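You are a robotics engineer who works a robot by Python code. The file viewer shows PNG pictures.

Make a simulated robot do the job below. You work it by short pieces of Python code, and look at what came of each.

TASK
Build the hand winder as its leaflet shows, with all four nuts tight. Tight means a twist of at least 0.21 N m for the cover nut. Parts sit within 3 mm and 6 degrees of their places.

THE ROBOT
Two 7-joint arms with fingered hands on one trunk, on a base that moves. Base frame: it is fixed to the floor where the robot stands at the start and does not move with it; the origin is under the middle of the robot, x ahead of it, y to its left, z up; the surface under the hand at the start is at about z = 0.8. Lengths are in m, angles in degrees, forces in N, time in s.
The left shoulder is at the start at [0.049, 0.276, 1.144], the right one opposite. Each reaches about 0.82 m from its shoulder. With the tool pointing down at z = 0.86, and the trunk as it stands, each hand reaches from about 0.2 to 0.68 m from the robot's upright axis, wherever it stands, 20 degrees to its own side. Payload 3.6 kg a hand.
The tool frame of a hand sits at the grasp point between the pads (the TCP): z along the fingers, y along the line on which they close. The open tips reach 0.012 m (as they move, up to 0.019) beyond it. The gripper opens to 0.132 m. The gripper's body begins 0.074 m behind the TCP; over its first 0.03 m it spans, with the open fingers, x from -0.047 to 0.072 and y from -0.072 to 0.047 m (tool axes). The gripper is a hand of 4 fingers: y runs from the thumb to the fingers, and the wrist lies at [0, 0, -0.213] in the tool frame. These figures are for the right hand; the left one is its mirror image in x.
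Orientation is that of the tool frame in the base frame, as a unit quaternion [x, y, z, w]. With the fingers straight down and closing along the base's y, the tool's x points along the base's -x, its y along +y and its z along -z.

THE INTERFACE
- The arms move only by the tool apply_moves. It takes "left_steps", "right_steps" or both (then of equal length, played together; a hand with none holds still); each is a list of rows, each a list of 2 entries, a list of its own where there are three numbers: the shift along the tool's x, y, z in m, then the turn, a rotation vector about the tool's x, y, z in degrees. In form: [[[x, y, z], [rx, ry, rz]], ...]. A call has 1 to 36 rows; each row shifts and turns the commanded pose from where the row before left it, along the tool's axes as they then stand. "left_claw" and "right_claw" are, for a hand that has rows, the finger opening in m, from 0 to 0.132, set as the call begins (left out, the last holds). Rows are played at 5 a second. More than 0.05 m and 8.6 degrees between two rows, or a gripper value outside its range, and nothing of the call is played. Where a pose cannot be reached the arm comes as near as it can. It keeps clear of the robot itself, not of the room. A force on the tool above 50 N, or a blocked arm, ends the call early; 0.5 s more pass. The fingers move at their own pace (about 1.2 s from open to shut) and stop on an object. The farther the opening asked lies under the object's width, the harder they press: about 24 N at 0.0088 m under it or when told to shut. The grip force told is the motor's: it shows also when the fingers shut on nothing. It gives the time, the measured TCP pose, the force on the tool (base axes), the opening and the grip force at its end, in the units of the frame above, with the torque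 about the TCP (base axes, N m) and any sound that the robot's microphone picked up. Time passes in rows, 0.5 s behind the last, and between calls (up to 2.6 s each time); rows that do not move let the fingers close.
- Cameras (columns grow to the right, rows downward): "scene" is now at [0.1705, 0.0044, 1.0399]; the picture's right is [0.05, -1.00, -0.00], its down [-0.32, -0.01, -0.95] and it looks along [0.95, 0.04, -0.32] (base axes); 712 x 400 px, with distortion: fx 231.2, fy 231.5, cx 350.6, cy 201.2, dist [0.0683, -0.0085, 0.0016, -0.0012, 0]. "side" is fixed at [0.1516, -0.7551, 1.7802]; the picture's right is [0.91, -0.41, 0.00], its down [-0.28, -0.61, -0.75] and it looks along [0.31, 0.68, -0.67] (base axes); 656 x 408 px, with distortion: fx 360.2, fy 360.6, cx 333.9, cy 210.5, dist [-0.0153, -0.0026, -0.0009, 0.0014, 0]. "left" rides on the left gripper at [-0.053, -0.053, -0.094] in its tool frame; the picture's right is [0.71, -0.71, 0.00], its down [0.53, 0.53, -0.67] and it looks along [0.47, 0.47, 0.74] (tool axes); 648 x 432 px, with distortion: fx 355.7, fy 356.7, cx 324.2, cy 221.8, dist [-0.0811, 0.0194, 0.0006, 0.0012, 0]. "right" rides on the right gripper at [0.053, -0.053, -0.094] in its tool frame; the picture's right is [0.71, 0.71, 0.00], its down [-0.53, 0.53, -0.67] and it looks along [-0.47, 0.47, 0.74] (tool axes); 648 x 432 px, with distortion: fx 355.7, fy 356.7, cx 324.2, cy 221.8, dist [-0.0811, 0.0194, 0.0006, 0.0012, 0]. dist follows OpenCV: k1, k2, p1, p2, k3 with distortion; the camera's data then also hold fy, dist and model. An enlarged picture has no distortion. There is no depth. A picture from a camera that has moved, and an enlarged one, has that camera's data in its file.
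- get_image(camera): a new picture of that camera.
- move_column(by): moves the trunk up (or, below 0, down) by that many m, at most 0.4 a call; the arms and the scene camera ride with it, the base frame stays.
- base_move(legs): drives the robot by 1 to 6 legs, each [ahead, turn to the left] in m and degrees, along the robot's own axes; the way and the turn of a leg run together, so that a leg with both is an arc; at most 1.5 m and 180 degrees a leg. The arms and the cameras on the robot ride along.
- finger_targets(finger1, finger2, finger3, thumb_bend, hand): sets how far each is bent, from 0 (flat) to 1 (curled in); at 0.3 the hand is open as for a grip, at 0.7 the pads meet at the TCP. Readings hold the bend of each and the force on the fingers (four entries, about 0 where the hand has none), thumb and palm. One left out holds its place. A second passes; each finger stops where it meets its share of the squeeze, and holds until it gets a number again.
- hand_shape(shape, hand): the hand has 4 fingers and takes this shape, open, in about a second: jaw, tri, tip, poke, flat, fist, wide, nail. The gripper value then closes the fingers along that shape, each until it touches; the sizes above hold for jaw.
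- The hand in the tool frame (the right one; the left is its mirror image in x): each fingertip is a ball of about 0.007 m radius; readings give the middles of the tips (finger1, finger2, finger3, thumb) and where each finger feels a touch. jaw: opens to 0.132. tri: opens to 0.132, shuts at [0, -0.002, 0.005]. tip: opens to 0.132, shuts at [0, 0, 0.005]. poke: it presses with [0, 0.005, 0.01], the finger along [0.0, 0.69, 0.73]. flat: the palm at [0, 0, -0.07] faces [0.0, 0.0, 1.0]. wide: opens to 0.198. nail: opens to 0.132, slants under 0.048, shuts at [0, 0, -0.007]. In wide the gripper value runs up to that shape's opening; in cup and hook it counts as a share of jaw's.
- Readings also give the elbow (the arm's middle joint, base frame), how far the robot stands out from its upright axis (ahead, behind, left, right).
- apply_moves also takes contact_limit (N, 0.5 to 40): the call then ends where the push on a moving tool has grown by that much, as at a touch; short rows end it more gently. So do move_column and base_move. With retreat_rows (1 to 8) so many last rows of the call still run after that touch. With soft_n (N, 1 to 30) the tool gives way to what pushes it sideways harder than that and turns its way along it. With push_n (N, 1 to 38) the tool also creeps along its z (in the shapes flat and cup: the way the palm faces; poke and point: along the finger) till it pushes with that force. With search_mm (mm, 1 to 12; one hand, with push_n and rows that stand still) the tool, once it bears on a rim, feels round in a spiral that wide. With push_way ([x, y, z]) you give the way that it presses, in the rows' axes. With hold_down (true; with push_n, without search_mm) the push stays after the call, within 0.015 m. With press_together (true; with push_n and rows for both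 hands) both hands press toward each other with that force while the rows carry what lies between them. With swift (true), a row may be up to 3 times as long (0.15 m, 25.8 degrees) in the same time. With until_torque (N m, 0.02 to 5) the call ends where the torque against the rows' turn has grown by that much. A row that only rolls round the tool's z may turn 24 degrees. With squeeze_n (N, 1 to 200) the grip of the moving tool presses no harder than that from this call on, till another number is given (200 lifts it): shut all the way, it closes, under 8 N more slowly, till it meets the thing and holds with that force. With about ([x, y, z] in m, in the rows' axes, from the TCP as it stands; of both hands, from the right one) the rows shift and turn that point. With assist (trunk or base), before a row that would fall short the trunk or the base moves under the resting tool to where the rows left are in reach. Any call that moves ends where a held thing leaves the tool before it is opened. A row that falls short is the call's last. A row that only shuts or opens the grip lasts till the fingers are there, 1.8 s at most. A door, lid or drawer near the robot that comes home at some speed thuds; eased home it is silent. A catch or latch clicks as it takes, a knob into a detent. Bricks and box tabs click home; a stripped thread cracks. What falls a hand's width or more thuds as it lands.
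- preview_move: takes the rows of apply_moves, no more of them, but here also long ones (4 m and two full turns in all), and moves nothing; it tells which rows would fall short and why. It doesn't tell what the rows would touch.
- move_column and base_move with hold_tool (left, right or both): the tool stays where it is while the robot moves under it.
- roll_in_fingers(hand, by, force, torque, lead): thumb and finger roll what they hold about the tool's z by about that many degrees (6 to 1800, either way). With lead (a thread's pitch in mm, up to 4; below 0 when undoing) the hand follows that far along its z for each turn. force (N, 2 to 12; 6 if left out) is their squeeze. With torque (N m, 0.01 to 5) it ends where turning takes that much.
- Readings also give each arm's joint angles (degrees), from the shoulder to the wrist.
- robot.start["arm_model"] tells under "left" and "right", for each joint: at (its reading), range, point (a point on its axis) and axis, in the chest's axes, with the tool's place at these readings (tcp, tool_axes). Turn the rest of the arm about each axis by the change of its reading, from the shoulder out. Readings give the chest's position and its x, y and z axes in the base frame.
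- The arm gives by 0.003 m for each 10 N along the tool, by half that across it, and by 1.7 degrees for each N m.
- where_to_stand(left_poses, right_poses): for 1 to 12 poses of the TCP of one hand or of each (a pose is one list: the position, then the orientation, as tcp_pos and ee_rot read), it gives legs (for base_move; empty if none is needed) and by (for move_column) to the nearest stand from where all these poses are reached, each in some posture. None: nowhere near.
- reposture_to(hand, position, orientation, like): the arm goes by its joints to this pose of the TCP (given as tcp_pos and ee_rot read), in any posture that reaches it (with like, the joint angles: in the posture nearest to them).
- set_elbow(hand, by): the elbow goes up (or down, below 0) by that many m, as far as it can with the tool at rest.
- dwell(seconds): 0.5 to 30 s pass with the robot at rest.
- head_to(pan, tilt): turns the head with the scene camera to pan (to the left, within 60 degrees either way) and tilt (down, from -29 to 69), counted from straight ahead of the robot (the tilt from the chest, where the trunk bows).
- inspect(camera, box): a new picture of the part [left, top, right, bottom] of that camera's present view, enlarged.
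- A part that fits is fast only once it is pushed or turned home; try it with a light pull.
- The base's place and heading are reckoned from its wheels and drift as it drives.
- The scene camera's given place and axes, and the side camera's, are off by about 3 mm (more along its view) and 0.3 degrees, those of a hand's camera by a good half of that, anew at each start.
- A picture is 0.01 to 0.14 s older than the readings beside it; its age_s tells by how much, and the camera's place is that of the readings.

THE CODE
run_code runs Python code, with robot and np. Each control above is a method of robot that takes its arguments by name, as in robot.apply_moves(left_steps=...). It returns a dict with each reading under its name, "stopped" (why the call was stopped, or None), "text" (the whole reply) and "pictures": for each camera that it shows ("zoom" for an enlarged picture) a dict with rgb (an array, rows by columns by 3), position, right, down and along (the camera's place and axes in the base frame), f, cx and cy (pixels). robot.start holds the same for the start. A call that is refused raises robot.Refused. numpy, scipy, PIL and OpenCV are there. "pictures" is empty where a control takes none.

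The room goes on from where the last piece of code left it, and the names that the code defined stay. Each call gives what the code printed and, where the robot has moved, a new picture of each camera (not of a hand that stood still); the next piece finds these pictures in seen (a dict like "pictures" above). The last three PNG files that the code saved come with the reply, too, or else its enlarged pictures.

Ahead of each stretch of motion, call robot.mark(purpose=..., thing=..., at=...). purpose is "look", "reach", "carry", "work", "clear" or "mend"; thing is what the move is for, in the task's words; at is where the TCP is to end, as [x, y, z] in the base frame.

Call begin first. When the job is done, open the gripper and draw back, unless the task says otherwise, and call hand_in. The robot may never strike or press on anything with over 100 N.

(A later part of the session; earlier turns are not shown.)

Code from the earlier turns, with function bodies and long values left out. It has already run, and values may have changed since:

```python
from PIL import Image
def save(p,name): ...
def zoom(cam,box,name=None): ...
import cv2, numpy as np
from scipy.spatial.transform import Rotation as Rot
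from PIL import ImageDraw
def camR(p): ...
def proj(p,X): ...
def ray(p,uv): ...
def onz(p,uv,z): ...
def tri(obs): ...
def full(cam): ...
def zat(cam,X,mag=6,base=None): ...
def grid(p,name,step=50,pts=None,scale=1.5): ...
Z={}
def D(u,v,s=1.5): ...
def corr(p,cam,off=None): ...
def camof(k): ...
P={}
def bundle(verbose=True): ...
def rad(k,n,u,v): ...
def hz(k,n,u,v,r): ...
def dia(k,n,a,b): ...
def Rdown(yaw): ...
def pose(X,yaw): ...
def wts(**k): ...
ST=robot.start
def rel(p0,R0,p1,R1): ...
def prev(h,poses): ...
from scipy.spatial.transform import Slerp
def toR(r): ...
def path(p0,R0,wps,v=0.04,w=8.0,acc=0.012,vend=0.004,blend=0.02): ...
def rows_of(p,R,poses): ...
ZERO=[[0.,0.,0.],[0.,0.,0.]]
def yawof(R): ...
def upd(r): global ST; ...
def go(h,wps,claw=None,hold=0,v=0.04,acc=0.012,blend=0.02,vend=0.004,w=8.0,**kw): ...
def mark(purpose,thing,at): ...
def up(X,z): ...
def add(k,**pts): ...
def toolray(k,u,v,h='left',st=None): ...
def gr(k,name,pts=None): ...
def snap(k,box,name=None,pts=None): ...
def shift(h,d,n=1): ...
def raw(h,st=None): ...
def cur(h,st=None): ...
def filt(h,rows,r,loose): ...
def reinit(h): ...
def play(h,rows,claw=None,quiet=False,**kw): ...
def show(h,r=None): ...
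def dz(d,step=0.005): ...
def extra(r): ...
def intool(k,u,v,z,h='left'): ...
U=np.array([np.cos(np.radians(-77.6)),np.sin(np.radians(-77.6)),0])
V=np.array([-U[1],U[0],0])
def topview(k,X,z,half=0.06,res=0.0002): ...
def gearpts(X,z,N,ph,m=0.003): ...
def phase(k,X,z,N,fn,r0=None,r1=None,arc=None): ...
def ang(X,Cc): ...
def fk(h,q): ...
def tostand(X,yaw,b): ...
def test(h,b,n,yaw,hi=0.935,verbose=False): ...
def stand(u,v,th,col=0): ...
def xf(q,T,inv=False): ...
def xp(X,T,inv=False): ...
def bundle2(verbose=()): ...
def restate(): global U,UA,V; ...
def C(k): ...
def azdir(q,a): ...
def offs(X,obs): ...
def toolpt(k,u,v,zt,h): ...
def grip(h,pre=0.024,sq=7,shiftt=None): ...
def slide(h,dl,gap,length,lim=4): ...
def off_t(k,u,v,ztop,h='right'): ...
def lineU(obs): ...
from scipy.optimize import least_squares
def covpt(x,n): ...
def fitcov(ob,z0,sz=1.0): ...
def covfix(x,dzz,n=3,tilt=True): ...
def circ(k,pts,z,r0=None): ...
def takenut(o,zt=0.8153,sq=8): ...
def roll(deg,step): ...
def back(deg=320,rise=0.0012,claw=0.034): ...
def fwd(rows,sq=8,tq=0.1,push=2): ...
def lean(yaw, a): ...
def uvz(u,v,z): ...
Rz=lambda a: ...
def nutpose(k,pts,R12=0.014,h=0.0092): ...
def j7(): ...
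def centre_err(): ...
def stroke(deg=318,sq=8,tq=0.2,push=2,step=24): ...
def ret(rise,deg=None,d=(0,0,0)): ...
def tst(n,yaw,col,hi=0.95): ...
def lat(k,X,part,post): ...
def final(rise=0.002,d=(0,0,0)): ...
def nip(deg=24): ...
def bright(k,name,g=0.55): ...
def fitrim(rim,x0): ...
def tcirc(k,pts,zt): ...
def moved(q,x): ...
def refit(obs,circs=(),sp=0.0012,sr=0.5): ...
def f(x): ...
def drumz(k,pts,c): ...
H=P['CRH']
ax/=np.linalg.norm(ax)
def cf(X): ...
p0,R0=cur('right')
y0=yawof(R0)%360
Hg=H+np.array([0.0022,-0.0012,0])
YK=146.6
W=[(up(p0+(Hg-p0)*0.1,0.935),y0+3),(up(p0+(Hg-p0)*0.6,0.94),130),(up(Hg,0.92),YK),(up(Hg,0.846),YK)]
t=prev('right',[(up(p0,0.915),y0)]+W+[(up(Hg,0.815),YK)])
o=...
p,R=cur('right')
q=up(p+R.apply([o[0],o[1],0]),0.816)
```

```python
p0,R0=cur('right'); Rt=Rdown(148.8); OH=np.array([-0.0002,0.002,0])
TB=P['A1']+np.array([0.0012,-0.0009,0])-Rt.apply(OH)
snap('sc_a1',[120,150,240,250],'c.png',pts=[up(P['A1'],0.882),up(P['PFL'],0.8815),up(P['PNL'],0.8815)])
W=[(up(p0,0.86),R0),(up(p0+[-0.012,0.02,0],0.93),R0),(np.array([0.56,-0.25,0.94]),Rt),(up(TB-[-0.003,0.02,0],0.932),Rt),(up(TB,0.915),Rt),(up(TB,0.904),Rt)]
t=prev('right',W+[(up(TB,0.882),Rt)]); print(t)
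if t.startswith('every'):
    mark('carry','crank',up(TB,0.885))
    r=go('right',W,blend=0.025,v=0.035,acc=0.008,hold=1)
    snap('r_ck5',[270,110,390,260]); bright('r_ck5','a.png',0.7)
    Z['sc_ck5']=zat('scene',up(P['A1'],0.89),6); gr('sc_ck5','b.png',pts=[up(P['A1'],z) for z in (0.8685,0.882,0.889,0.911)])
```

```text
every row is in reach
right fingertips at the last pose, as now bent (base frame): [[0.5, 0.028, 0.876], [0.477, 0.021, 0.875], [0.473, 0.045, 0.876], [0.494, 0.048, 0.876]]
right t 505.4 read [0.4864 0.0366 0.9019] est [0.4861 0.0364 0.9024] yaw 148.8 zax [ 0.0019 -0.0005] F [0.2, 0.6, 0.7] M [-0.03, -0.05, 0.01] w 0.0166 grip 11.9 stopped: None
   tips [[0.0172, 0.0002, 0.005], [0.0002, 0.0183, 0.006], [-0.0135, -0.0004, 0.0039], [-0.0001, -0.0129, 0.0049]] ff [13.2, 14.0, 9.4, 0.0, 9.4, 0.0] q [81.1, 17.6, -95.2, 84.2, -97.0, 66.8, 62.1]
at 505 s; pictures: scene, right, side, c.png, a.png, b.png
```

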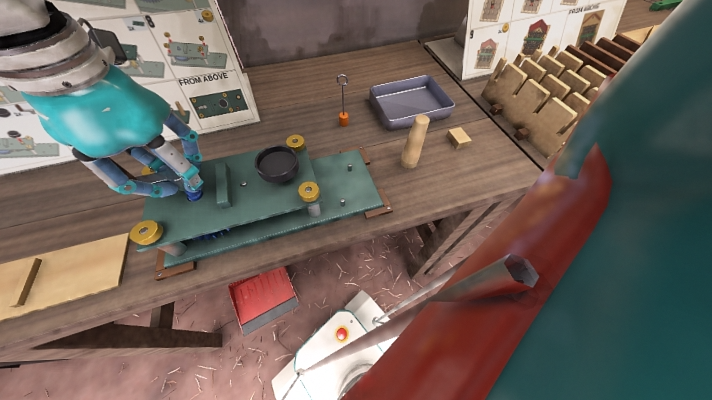

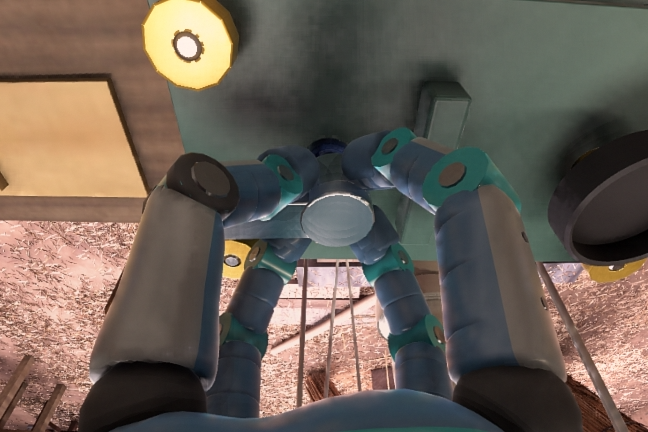

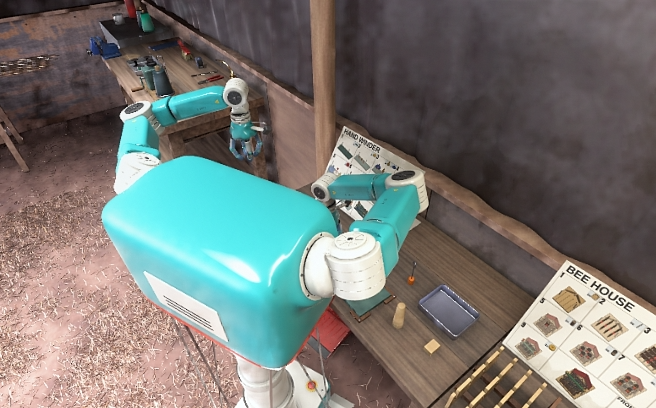

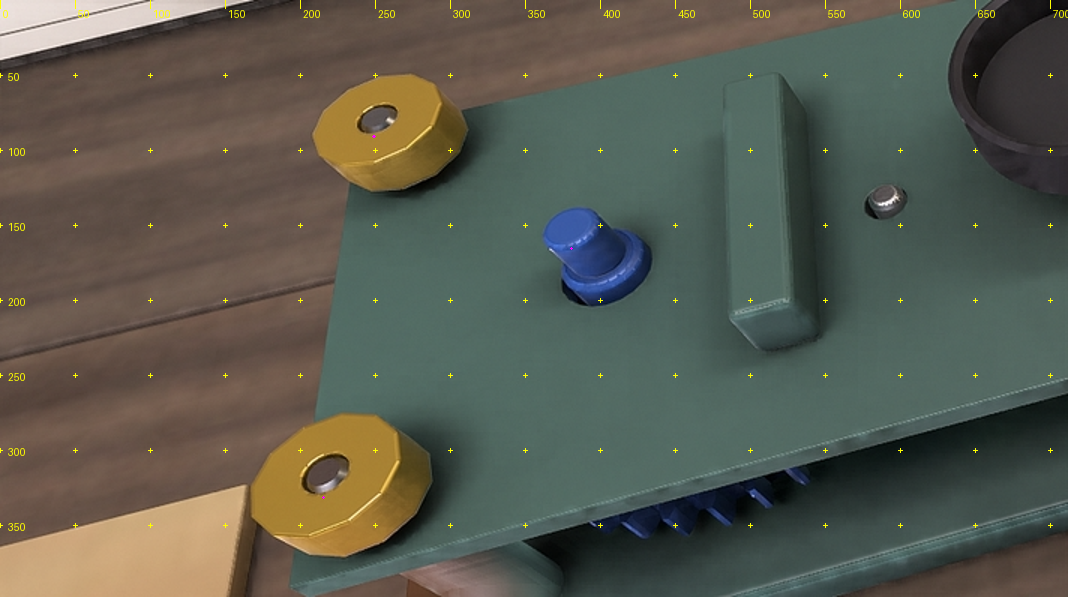

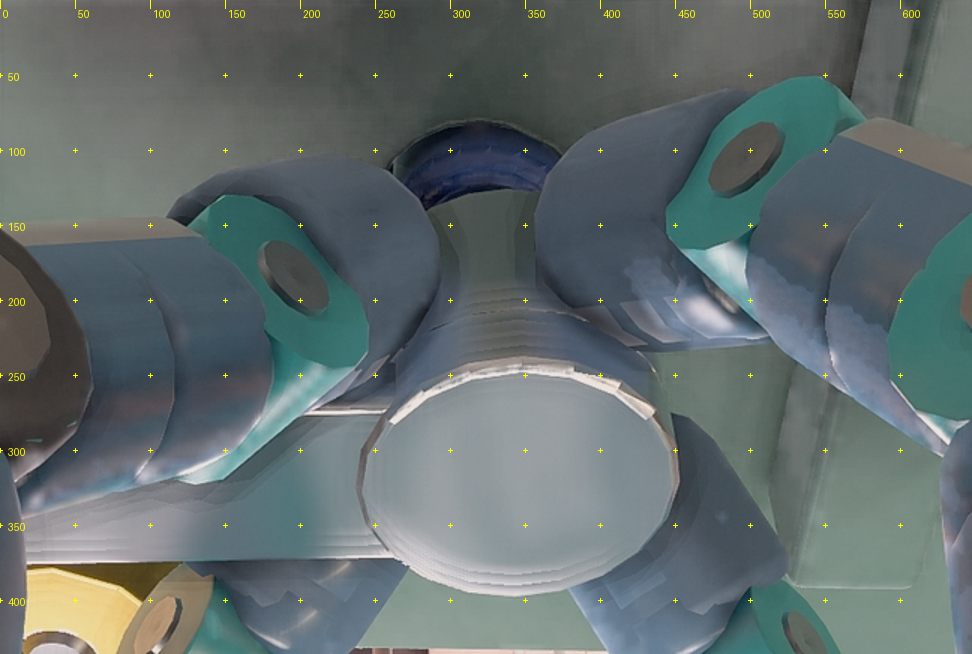

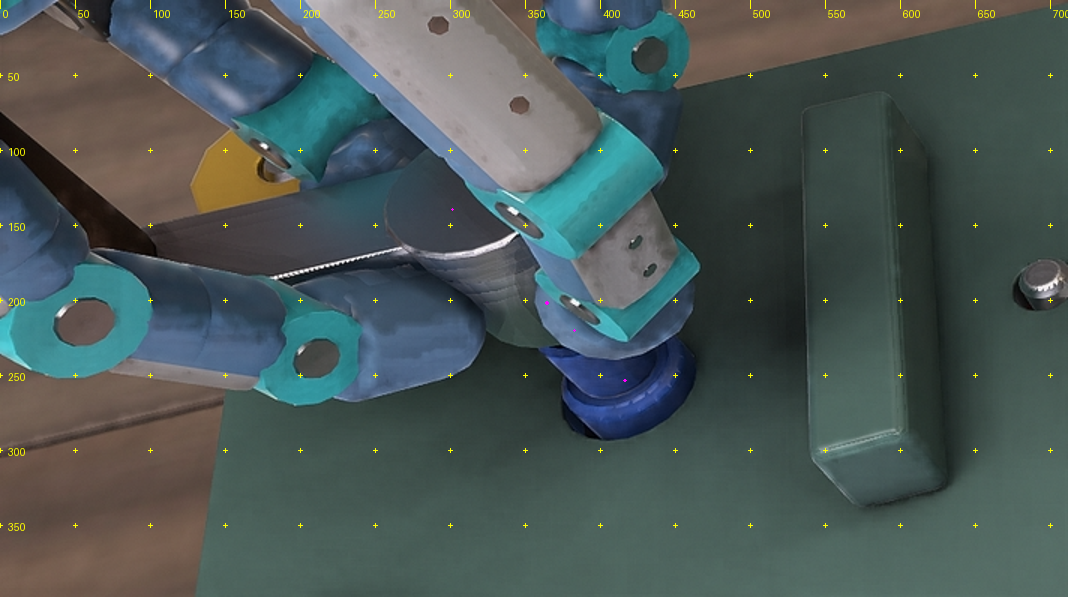

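```python
def circ_res(q,c,n,r_,pts):
    out=[]
    for p_ in pts:
        o,d=ray(q,D(*p_)); X=o+d*((c-o)@n)/(d@n); out.append(np.linalg.norm(X-c)-r_)
    return np.array(out)*1e3
def line_res(q,a,e,pts):
    out=[]
    for p_ in pts:
        o,d=ray(q,D(*p_)); n=np.cross(d,e); out.append((a-o)@n/np.linalg.norm(n))
    return np.array(out)*1e3
def f(x):
    Rr=Rot.from_rotvec(x[3:6]); c=x[:3]; n=Rr.apply([0,0,1]); e=Rr.apply(-U); w=Rr.apply(V); S=np.r_[x[6:8],0.8678]; z=np.array([0,0,1.])
    h=moved(C('r_ck5'),np.r_[x[8:11],0,0,0]); s=C('sc_ck5'); RH=x[11]
    o=[circ_res(h,c-0.0005*n,n,RH,[(357,487),(368,432),(410,388),(465,364),(520,357),(575,364),(625,390),(665,430),(680,475),(668,525),(630,565),(575,590),(515,597),(450,588),(395,562)]),
       circ_res(h,c-0.0215*n,n,RH,[(430,208),(470,194),(510,189),(538,191)]),
       line_res(h,c-0.001*n-0.0073*w,e,[(25,562),(385,558)]),line_res(h,c-0.001*n+0.0073*w,e,[(315,412),(385,412)]),
       circ_res(s,c-0.0005*n,n,RH,[(385,210),(395,178),(420,157),(405,243),(450,258),(490,253),(520,238)]),
       circ_res(s,c-0.0215*n,n,RH,[(487,325),(510,342),(545,346)]),
       line_res(s,c-0.001*n-0.0073*w,e,[(275,277),(405,249)]),line_res(s,c-0.001*n+0.0073*w,e,[(150,226),(395,168)]),
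       circ_res(h,S-0.001*z,z,0.009,[(400,168),(425,141),(470,127),(515,133),(555,160)]),
       circ_res(s,S,z,0.009,[(563,395),(580,418),(615,423),(660,405),(688,372),(685,348)]),
       x[8:11]/0.001*0.25,[(RH-0.0117)*1e3]]
    return np.concatenate(o)
s=least_squares(f,np.r_[P['A1'][:2],0.909,0,0,0,P['A1'][:2],0,0,0,0.0117],x_scale=[1e-3]*3+[1e-2]*3+[1e-3]*6); x=s.x
print(np.round(s.fun,1)); n=Rot.from_rotvec(x[3:6]).apply([0,0,1]); bot=x[:3]-0.022*n
print('top',x[:3],'tilt deg toward U,V',np.degrees([n@U,n@V]),'yaw',np.degrees(x[5]),'R',x[11],'cam',x[8:11]*1e3)
print('stub',x[6:8],'stub - hub bottom (U,V) mm',(np.r_[x[6:8],0]-bot*[1,1,0])@U*1e3,(np.r_[x[6:8],0]-bot*[1,1,0])@V*1e3,'bottom z',bot[2])
print('sigma',np.round(np.sqrt(np.diag(np.linalg.inv(s.jac.T@s.jac)))*0.25*np.r_[[1e3]*3,[57]*3,[1e3]*6],2))
```

```text
[-0.3  0.1  0.3  0.2  0.1  0.  -0.4 -0.3 -0.1  0.2  0.3  0.1 -0.2 -0.3 -0.1  0.   0.   0.1  0.1 -0.   0.2  0.2  0.3  0.1  0.4 -0.3 -0.4 -0.1  0.2 -0.1 -0.2
  0.2  0.4 -0.1  0.   0.1 -0.5 -0.2  0.1  0.  -0.  -0.1  0.3  0.  -0.2 -0.1  0.3 -0.   0.5  0.2 -0.2  0.2]
top [0.4874 0.0338 0.9096] tilt deg toward U,V [ 1.5608 -1.1931] yaw 1.5492555329918205 R 0.011890345828084998 cam [ 1.9663  0.7062 -0.9546]
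stub [0.4838 0.0354] stub - hub bottom (U,V) mm -1.6676334133309056 -3.5660108052814636 bottom z 0.8876560857021547
sigma [0.13 0.18 0.17 0.28 0.31 0.34 0.16 0.13 0.35 0.16 0.54 0.08]
at 505 s; pictures: none, as the robot has not moved
```

```python
p,R=cur('right'); Rc=Rot.from_rotvec(x[3:6]*np.array([0.8,0.8,1])).inv()
b0=p+R.apply([0.0019,0.0027,0.015]); b1=b0-0.0017*U-0.0031*V+[0,0,-0.003]
p2=b1+Rc.apply(p-b0); R2=Rc*R
sl=Slerp([0,1],Rot.from_quat([R.as_quat(),R2.as_quat()]))
r=play('right',rows_of(p,R,[(p+(p2-p)*t,sl(t)) for t in (1/3,2/3,1)])+[ZERO])
snap('r_ck6',[270,110,390,260]); bright('r_ck6','a.png',0.7)
Z['sc_ck6']=zat('scene',up(P['A1'],0.89),6); gr('sc_ck6','b.png',pts=[up(P['A1'],z) for z in (0.8685,0.882,0.889,0.911)])
```

```text
right t 506.7 read [0.4834 0.0377 0.8989] est [0.4831 0.0377 0.8991] yaw 147.5 zax [-0.0103 -0.0282] F [0.4, 0.1, -1.2] M [0.01, -0.01, -0.01] w 0.0168 grip 12.2 stopped: None
   tips [[0.0172, 0.0002, 0.005], [0.0002, 0.0183, 0.006], [-0.0135, -0.0004, 0.0039], [-0.0001, -0.0129, 0.0049]] ff [13.3, 14.0, 8.5, 0.1, 8.7, 0.0] q [80.8, 16.2, -94.9, 81.9, -95.4, 67.9, 61.9]
at 507 s; pictures: scene, right, side, a.png, b.png
```

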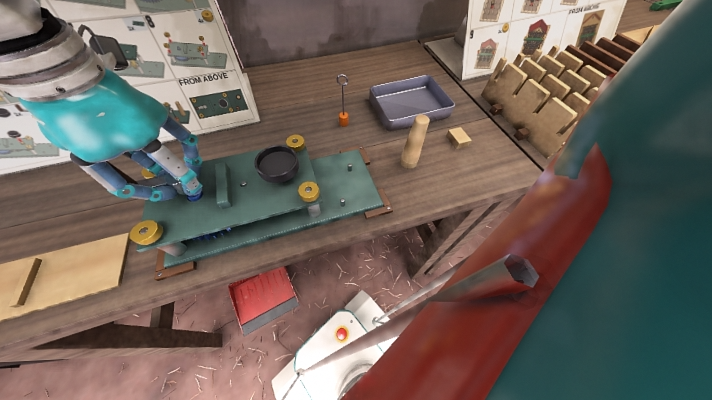

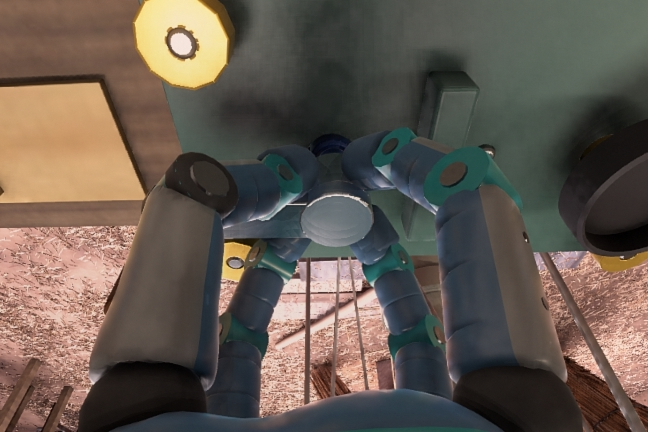

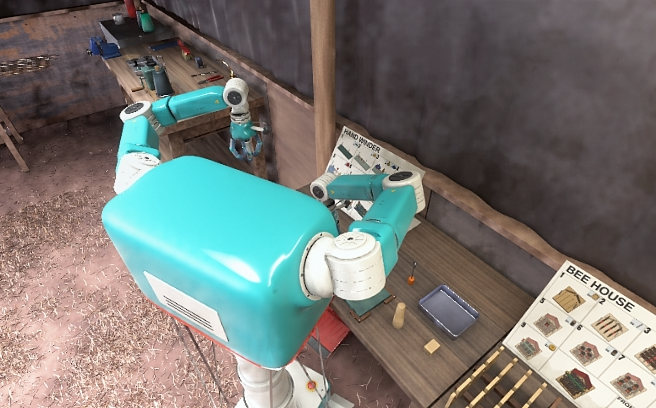

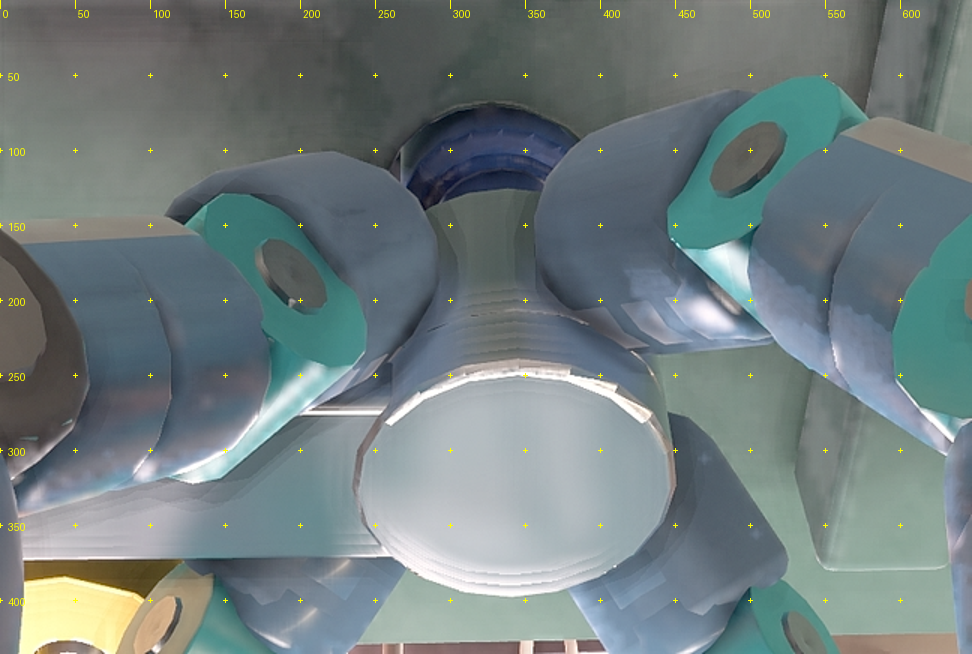

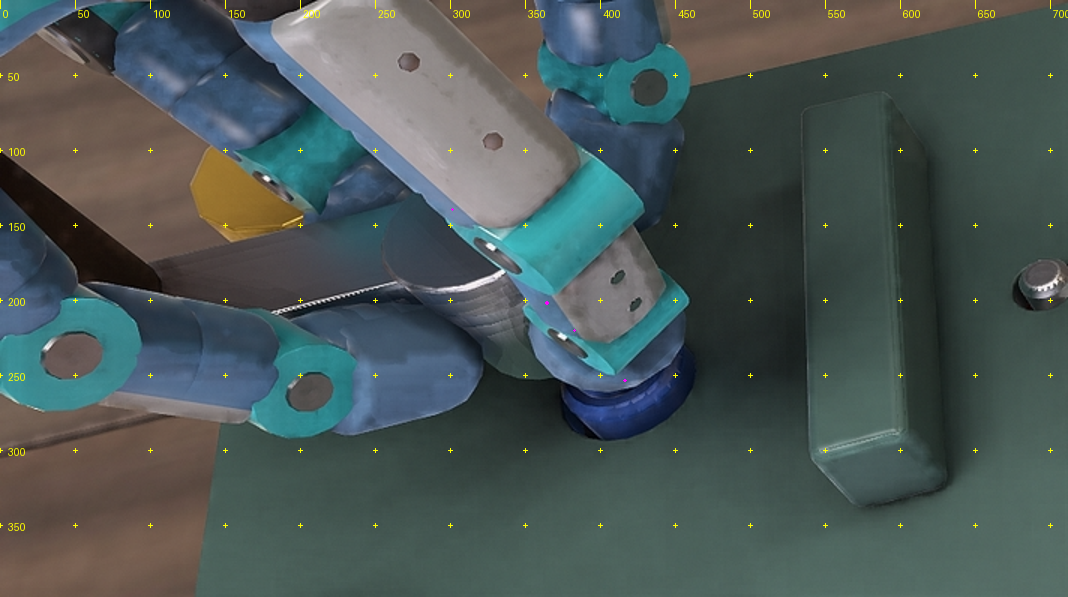

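```python
show('right')
snap('r_ck7',[220,70,430,280],'a.png')
Z['sc_ck7']=zat('scene',[0.4825,0.035,0.89],6); gr('sc_ck7','b.png')
Z['sd_ck7']=zat('side',[0.4825,0.035,0.89],6); gr('sd_ck7','c.png')
```

```text
right t 506.7 read [0.4834 0.0377 0.8989] est [0.4831 0.0377 0.8991] yaw 147.5 zax [-0.0103 -0.0282] F [0.4, 0.1, -1.2] M [0.01, -0.01, -0.01] w 0.0168 grip 12.2 stopped: None
   tips [[0.0172, 0.0002, 0.005], [0.0002, 0.0183, 0.006], [-0.0135, -0.0004, 0.0039], [-0.0001, -0.0129, 0.0049]] ff [13.3, 14.0, 8.5, 0.1, 8.7, 0.0] q [80.8, 16.2, -94.9, 81.9, -95.4, 67.9, 61.9]
at 507 s; pictures: a.png, b.png, c.png
```

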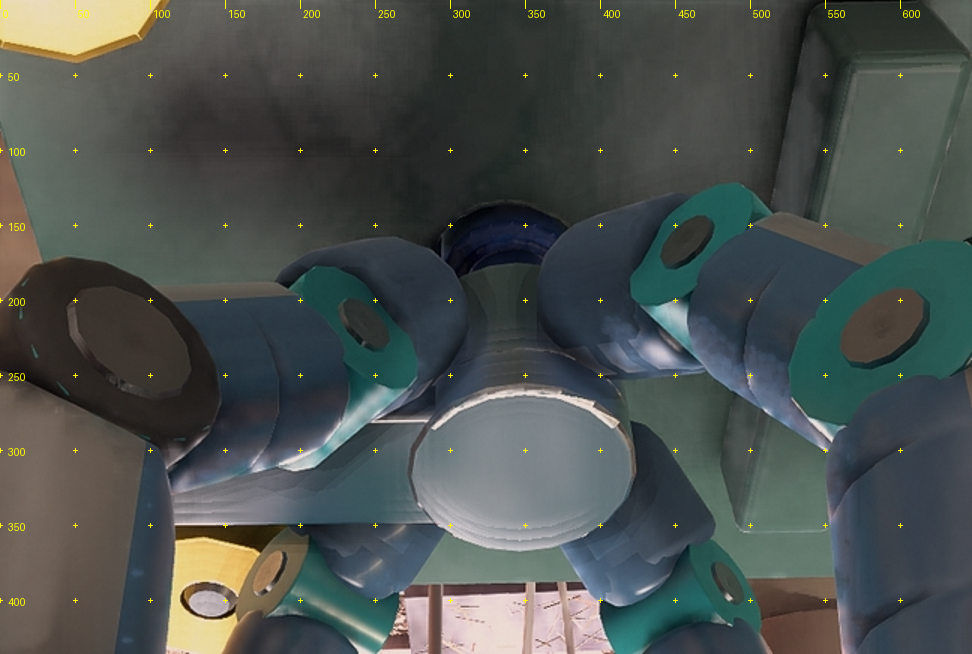

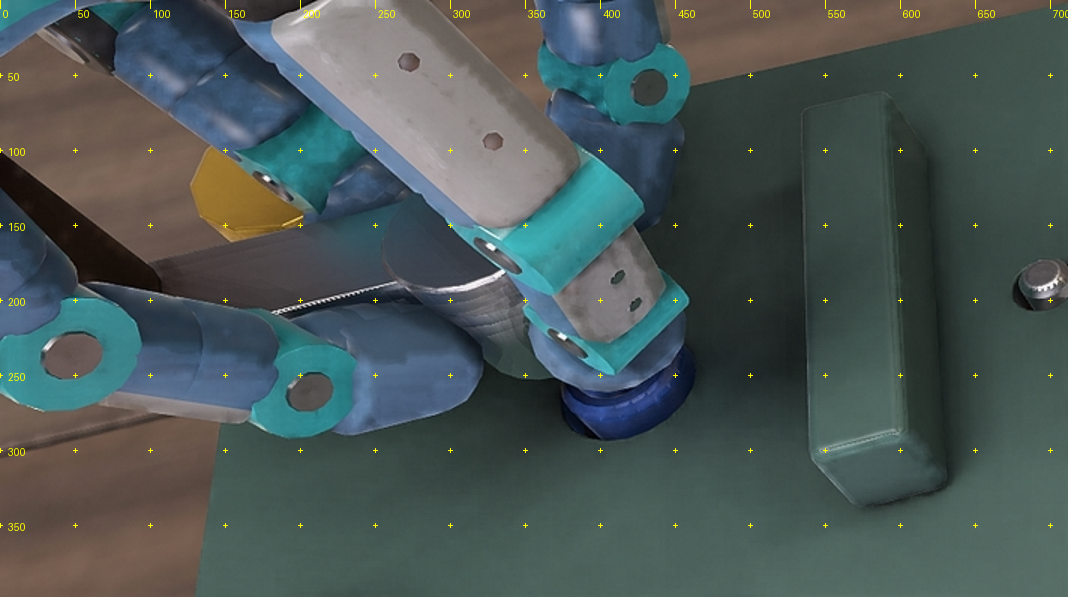

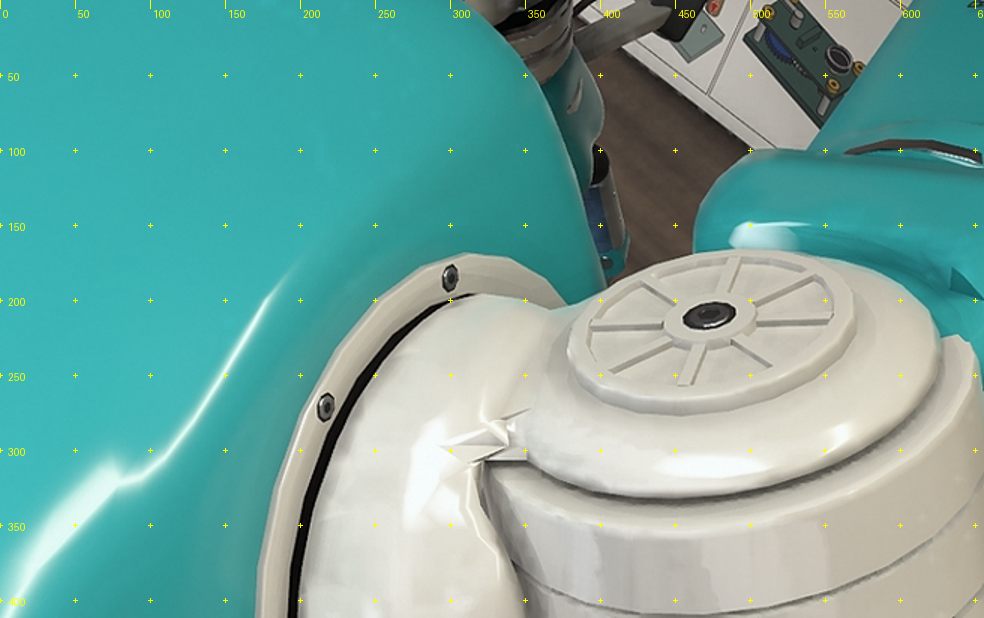

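```python
snap('r_ck8',[276,100,384,208]); bright('r_ck8','a.png',0.55)
q=C('r_ck8'); print({k:(v if k!='rgb' else v.shape) for k,v in q.items()})
print(U,V)
```

```text
{'position': array([0.5554, 0.0562, 0.9885]), 'right': array([ 0.2114, -0.9771,  0.0254]), 'down': array([-0.721 , -0.1383,  0.679 ]), 'along': array([-0.6599, -0.1618, -0.7337]), 'f': 1421.9, 'cx': 300.6, 'cy': 491.2, 'age_s': 0.029, 'rgb': (436, 648, 3)}
[ 0.2097 -0.9778  0.    ] [0.9778 0.2097 0.    ]
at 507 s; pictures: a.png
```

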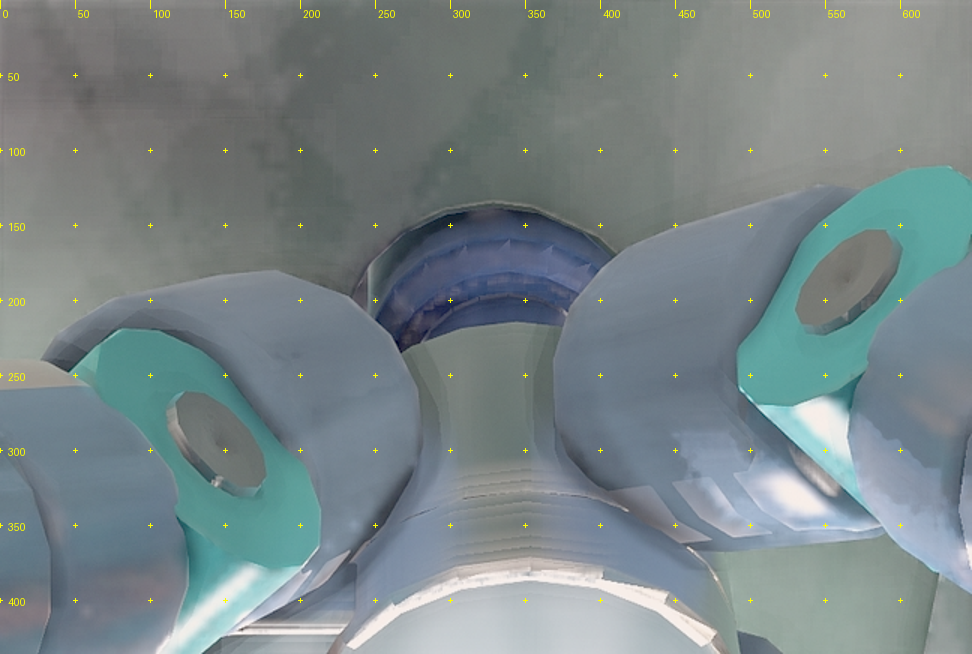

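```python
from scipy.optimize import least_squares
q=C('r_ck8'); ez=np.array([0,0,1.])
def fitc(q,pts,z,r=None,c0=(0.4825,0.035)):
    if r is None:
        s=least_squares(lambda x:circ_res(q,np.array([x[0],x[1],z]),ez,x[2],pts),[c0[0],c0[1],0.01],x_scale=1e-3)
    else:
        s=least_squares(lambda x:circ_res(q,np.array([x[0],x[1],z]),ez,r,pts),[c0[0],c0[1]],x_scale=1e-3)
    d=np.r_[s.x[:2]-np.array(c0),0]
    return s.x, 'U %.1f V %.1f'%(d@U*1e3,d@V*1e3), np.abs(s.fun).max()
print('hole',fitc(q,[(366,265),(420,218),(445,208),(495,202),(545,208),(590,228),(615,250)],0.8665))
print('sh low',fitc(q,[(375,310),(395,280),(430,253),(465,241),(510,240),(550,245),(590,265),(605,280)],0.8685))
print('sh top',fitc(q,[(400,330),(420,305),(450,285),(485,273),(520,272),(560,280),(585,293)],0.870))
print('stub base',fitc(q,[(425,335),(450,313),(490,298),(525,295),(565,308)],0.870))
print('hub bot',fitc(q,[(400,352),(440,337),(480,326),(525,322),(560,325)],0.8846,0.01175))
q7=C('r_ck7')
top=[(413,470),(425,425),(460,398),(520,384),(575,392),(615,420),(636,465),(625,505),(590,535),(530,551),(470,542),(428,510)]
for z in (0.904,0.905,0.9066,0.908): print('hub top',z,fitc(q7,top,z))
```

```text
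hole (array([0.4815, 0.0342, 0.0101]), 'U 0.6 V -1.1', np.float64(0.08098032145267137))
sh low (array([0.4813, 0.0339, 0.0089]), 'U 0.8 V -1.4', np.float64(0.17422876226379053))
sh top (array([0.4809, 0.0333, 0.0079]), 'U 1.4 V -1.9', np.float64(0.04638843868043016))
stub base (array([0.4804, 0.033 , 0.0067]), 'U 1.5 V -2.5', np.float64(0.05948482287787028))
hub bot (array([0.4822, 0.034 ]), 'U 0.9 V -0.5', np.float64(0.10153129082732769))
hub top 0.904 (array([0.4804, 0.0335, 0.0119]), 'U 1.1 V -2.4', np.float64(0.4156076936135938))
hub top 0.905 (array([0.4813, 0.0337, 0.0118]), 'U 1.0 V -1.4', np.float64(0.410687861533891))
hub top 0.9066 (array([0.4827, 0.0342, 0.0116]), 'U 0.9 V 0.0', np.float64(0.4028161381550502))
hub top 0.908 (array([0.484 , 0.0345, 0.0114]), 'U 0.7 V 1.3', np.float64(0.39592836784252233))
at 507 s; pictures: none, as the robot has not moved
```

```python
mark('carry','crank',[0.4827,0.0372,0.8845])
rows=shift('right',0.0004*U-0.0006*V+np.array([0,0,-0.001]),1)+shift('right',np.array([0,0,-0.016]),8)
r=play('right',rows,contact_limit=4)
print(r['text'][:400])
snap('r_ck9',[220,70,430,280],'a.png')
Z['sc_ck9']=zat('scene',[0.4825,0.035,0.885],6); gr('sc_ck9','b.png')
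```

```text
>> heard: snap
   >> stopped in row 9 (right hand): the force on the tool changed by as much as was asked; the commanded pose now lies on the row's line, as far along as the tool got
right t 509.1 read [0.4834 0.0372 0.8863] est [0.483  0.0372 0.8863] yaw 147.5 zax [-0.0111 -0.0238] F [1.1, 0.5, 2.2] M [-0.02, 0.0, 0.0] w 0.0169 grip 12.5 stopped: stopped in row 9 (right hand): the force on the tool changed by as much as was asked; the commanded pose now lies on the row's line, as far along as the tool got
   tips [[0.0171, 0.0003, 0.0039], [-0.0002, 0.0185, 0.0055], [-0.0154, -0.0002, 0.0035], [-0.0001, -0.0129, 0.0049]] ff [13.5, 15.2, 7.2, 0.1, 8.5, 0.1] q [79.5, 15.2, -95.7, 80.2, -96.3, 66.8, 61.4]
clock: 509.1
left_tcp_pos: [0.3161, 0.2942, 1.1263]
left_ee_rot: [-0.002, 1.0, 0.0, 0.001]
left_ft_force: [0.5, 0.0, 0.4]
left_moment: [0.02, 0.0, -0.01]
left_width: 0.0287
left_finger_force: 0.0
left_shape: jaw
left_bend: [0.61, 0.61, 0.61, 0.61]
left_finger forces: [0.1, 0.0, 0.0, 0.0, 0.1, 0.0]
left_fingertips: [[-0.0223, -0.0002, 0.0054], [0.0, 0.0215, 0.0049], [0.0219, -0.0001, 0.0063], [0.0,
at 509 s; pictures: scene, right, side, a.png, b.png
```

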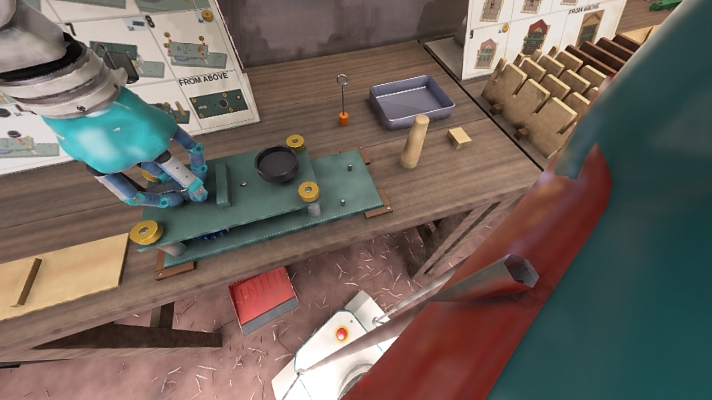

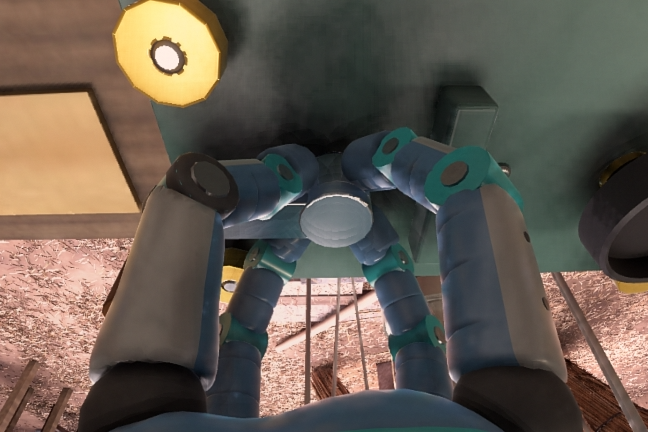

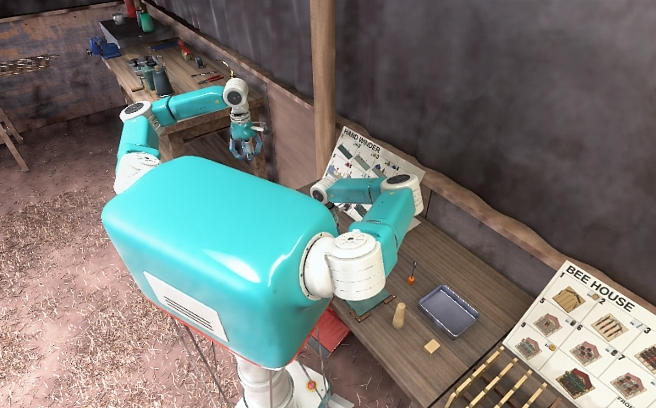

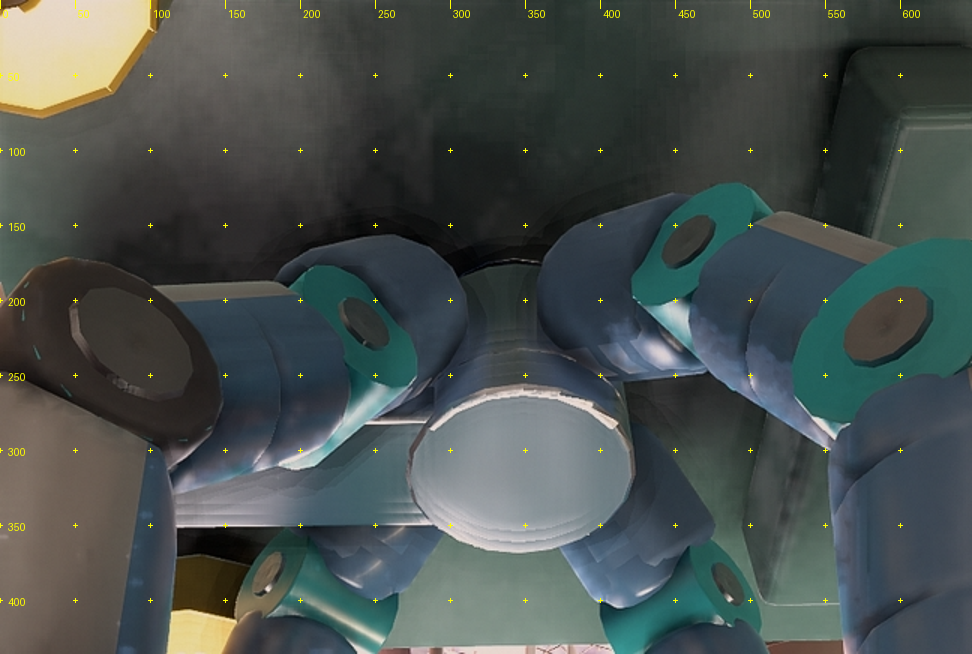

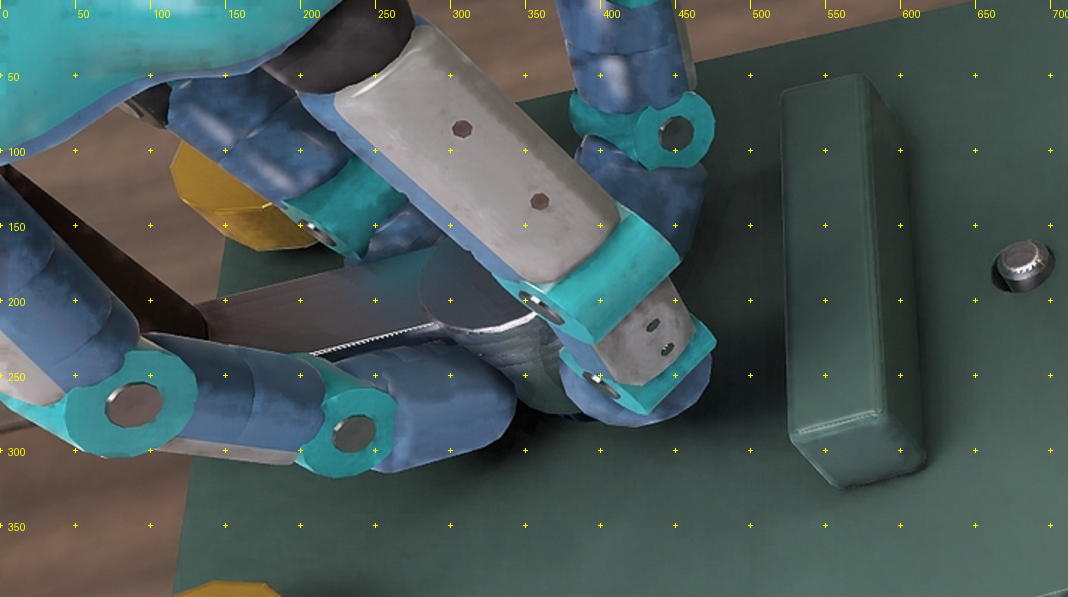

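```python
mark('work','crank',[0.483,0.0372,0.885])
r=play('right',shift('right',np.array([0,0,-0.004]),4),contact_limit=6)
snap('r_ck10',[220,70,430,280],'a.png')
```

```text
>> stopped in row 4 (right hand): the force on the tool changed by as much as was asked; the commanded pose now lies on the row's line, as far along as the tool got
right t 510.7 read [0.4834 0.0367 0.8862] est [0.4831 0.037  0.8862] yaw 147.5 zax [-0.0111 -0.0238] F [-0.4, 0.2, 2.7] M [0.02, -0.02, -0.02] w 0.0169 grip 12.0 stopped: stopped in row 4 (right hand): the force on the tool changed by as much as was asked; the commanded pose now lies on the row's line, as far along as the tool got
   tips [[0.0171, 0.0003, 0.0039], [-0.0002, 0.0185, 0.0055], [-0.0154, -0.0002, 0.0035], [-0.0001, -0.0129, 0.0049]] ff [13.8, 15.2, 7.3, 0.0, 8.6, 0.1] q [79.4, 15.3, -95.7, 80.3, -96.3, 66.8, 61.4]
at 511 s; pictures: scene, side, a.png
```

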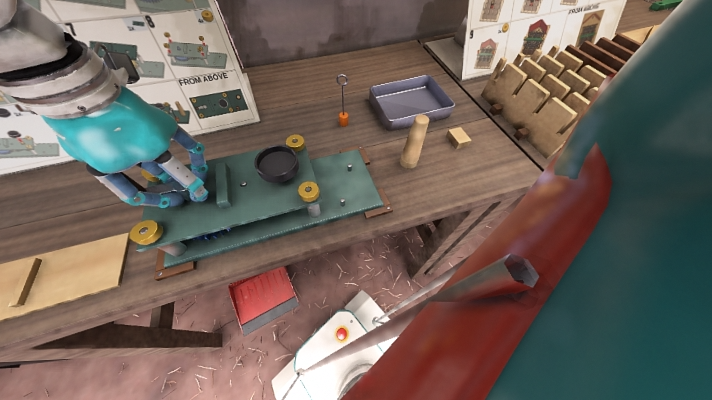

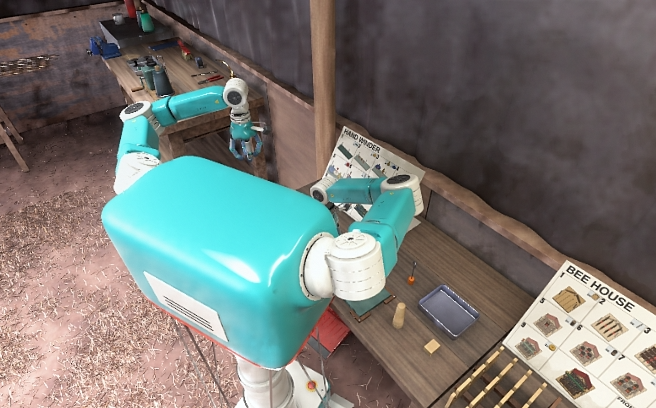

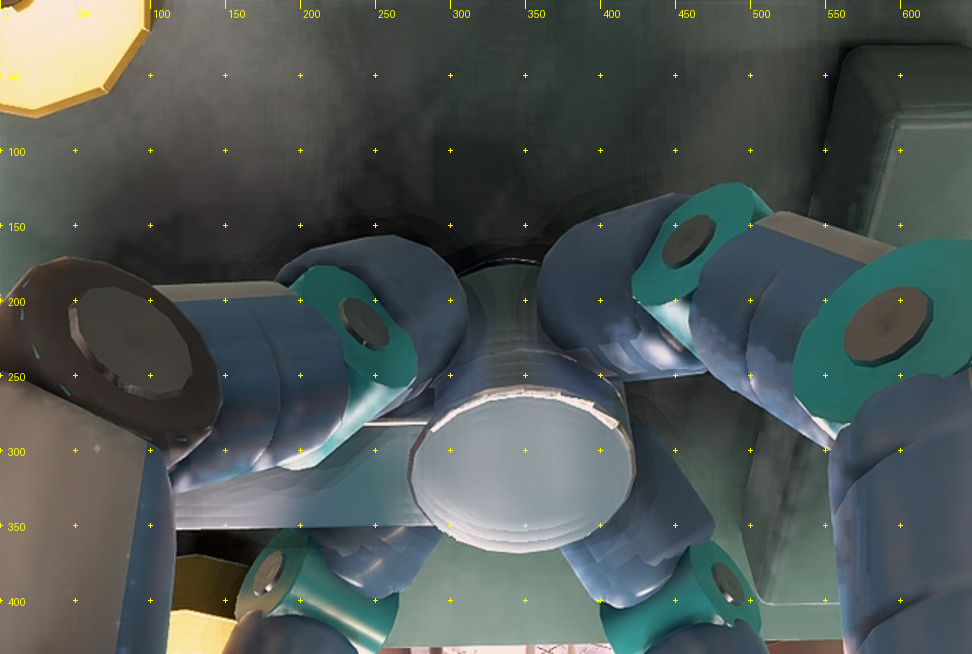

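```python
GUI=np.array([0.6897,-0.1838,0.85]); CONE=np.array([0.5676,-0.2973,0.85])
Z['sc_g1']=zat('scene',GUI,6); gr('sc_g1','a.png')
Z['sd_g1']=zat('side',GUI,6); gr('sd_g1','b.png')
Z['sc_lf10']=zoom('scene',[150,40,270,130]); gr('sc_lf10','c.png')
print([k for k in Z.keys() if 'lf' in k or 'leaf' in k or 'L' in k])
```

```text
['sc_lf10']
at 511 s; pictures: a.png, b.png, c.png
```

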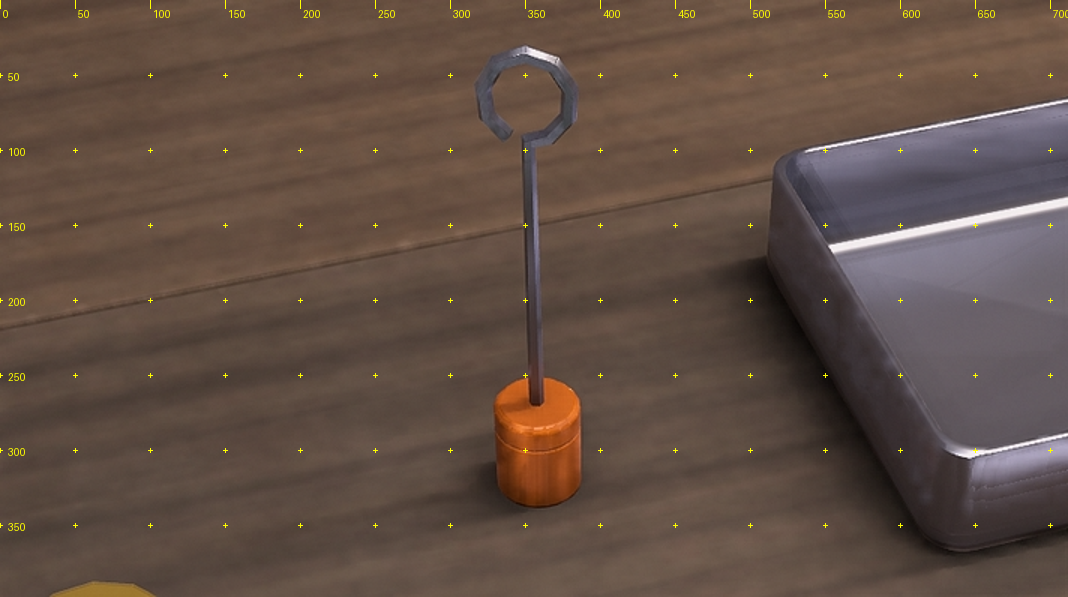

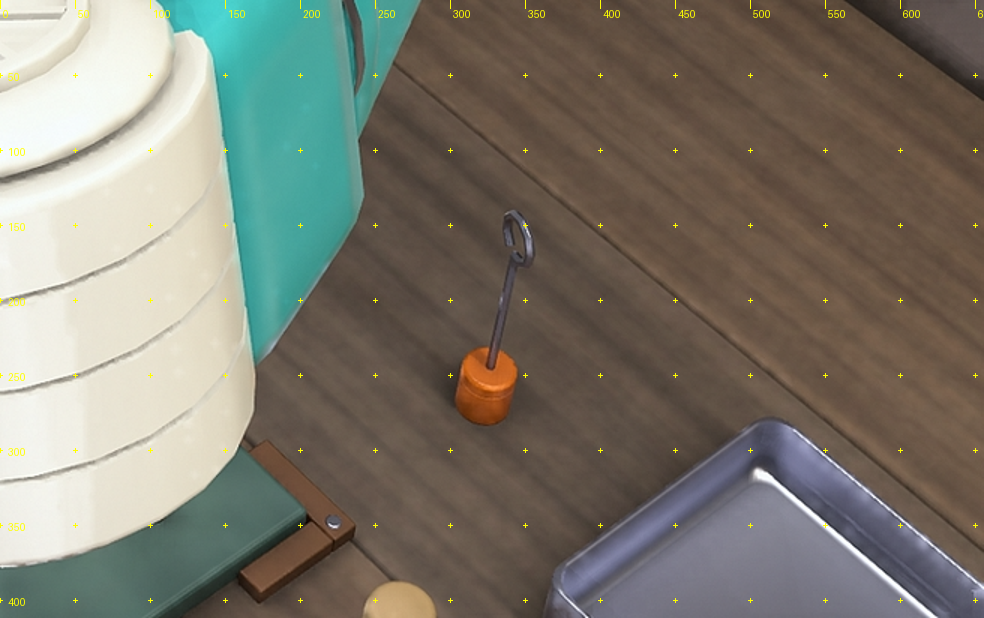

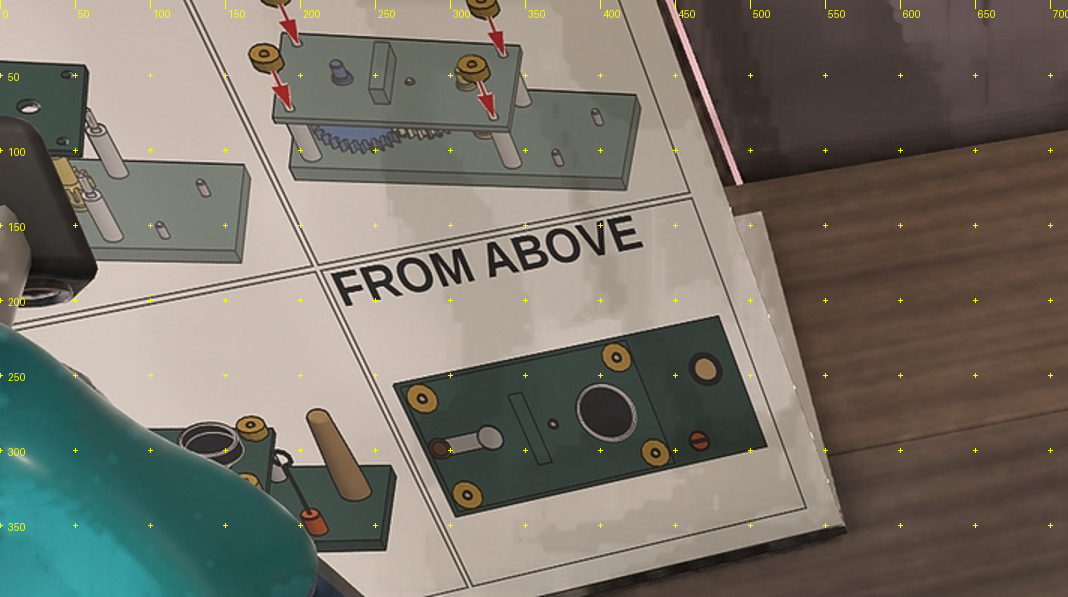

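```python
qs,qd=C('sc_g1'),C('sd_g1')
def tri2(pairs):
    A=np.zeros((3,3)); b=np.zeros(3); L_=[]
    for q,p in pairs:
        o,d=ray(q,D(*p)); M=np.eye(3)-np.outer(d,d); A+=M; b+=M@o; L_.append((o,d))
    X=np.linalg.solve(A,b); return X,[round(1e3*np.linalg.norm(np.cross(X-o,d)),2) for o,d in L_]
print('rod base',tri2([(qs,(538,403)),(qd,(491,367))]))
print('ring centre',tri2([(qs,(527,98)),(qd,(519,238))]))
def crop(k,box,name,s=4,g=0.7):
    q=C(k); a=(255*(q['rgb']/255.)**g).astype(np.uint8); l,t,r_,b=[int(round(x/1.5)) for x in box]
    im=Image.fromarray(a[t:b,l:r_]).resize(((r_-l)*s,(b-t)*s),Image.BICUBIC); d=ImageDraw.Draw(im)
    for x in range(int(np.ceil(box[0]/20))*20,box[2],20):
        X=((x+.5)/1.5-l)*s; d.line([(X,0),(X,6)],fill=(255,255,0)); d.text((X+2,6),str(x),fill=(255,255,0))
        for y in range(int(np.ceil(box[1]/20))*20,box[3],20):
            Y=((y+.5)/1.5-t)*s; d.line([(X-2,Y),(X+2,Y)],fill=(255,255,0)); d.line([(X,Y-2),(X,Y+2)],fill=(255,255,0))
    for y in range(int(np.ceil(box[1]/20))*20,box[3],20):
        Y=((y+.5)/1.5-t)*s; d.text((2,Y-5),str(y),fill=(255,255,0))
    im.save(name)
crop('sd_g1',[450,180,590,300],'a.png',8)
crop('sc_g1',[450,30,610,170],'b.png',7)
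Z['sc_c1']=zoom('scene',[320,100,460,220]); gr('sc_c1','c.png')
```

```text
rod base (array([ 0.6899, -0.1839,  0.8249]), [np.float64(1.33), np.float64(1.33)])
ring centre (array([ 0.6897, -0.1836,  0.8969]), [np.float64(1.11), np.float64(1.11)])
at 511 s; pictures: a.png, b.png, c.png
```

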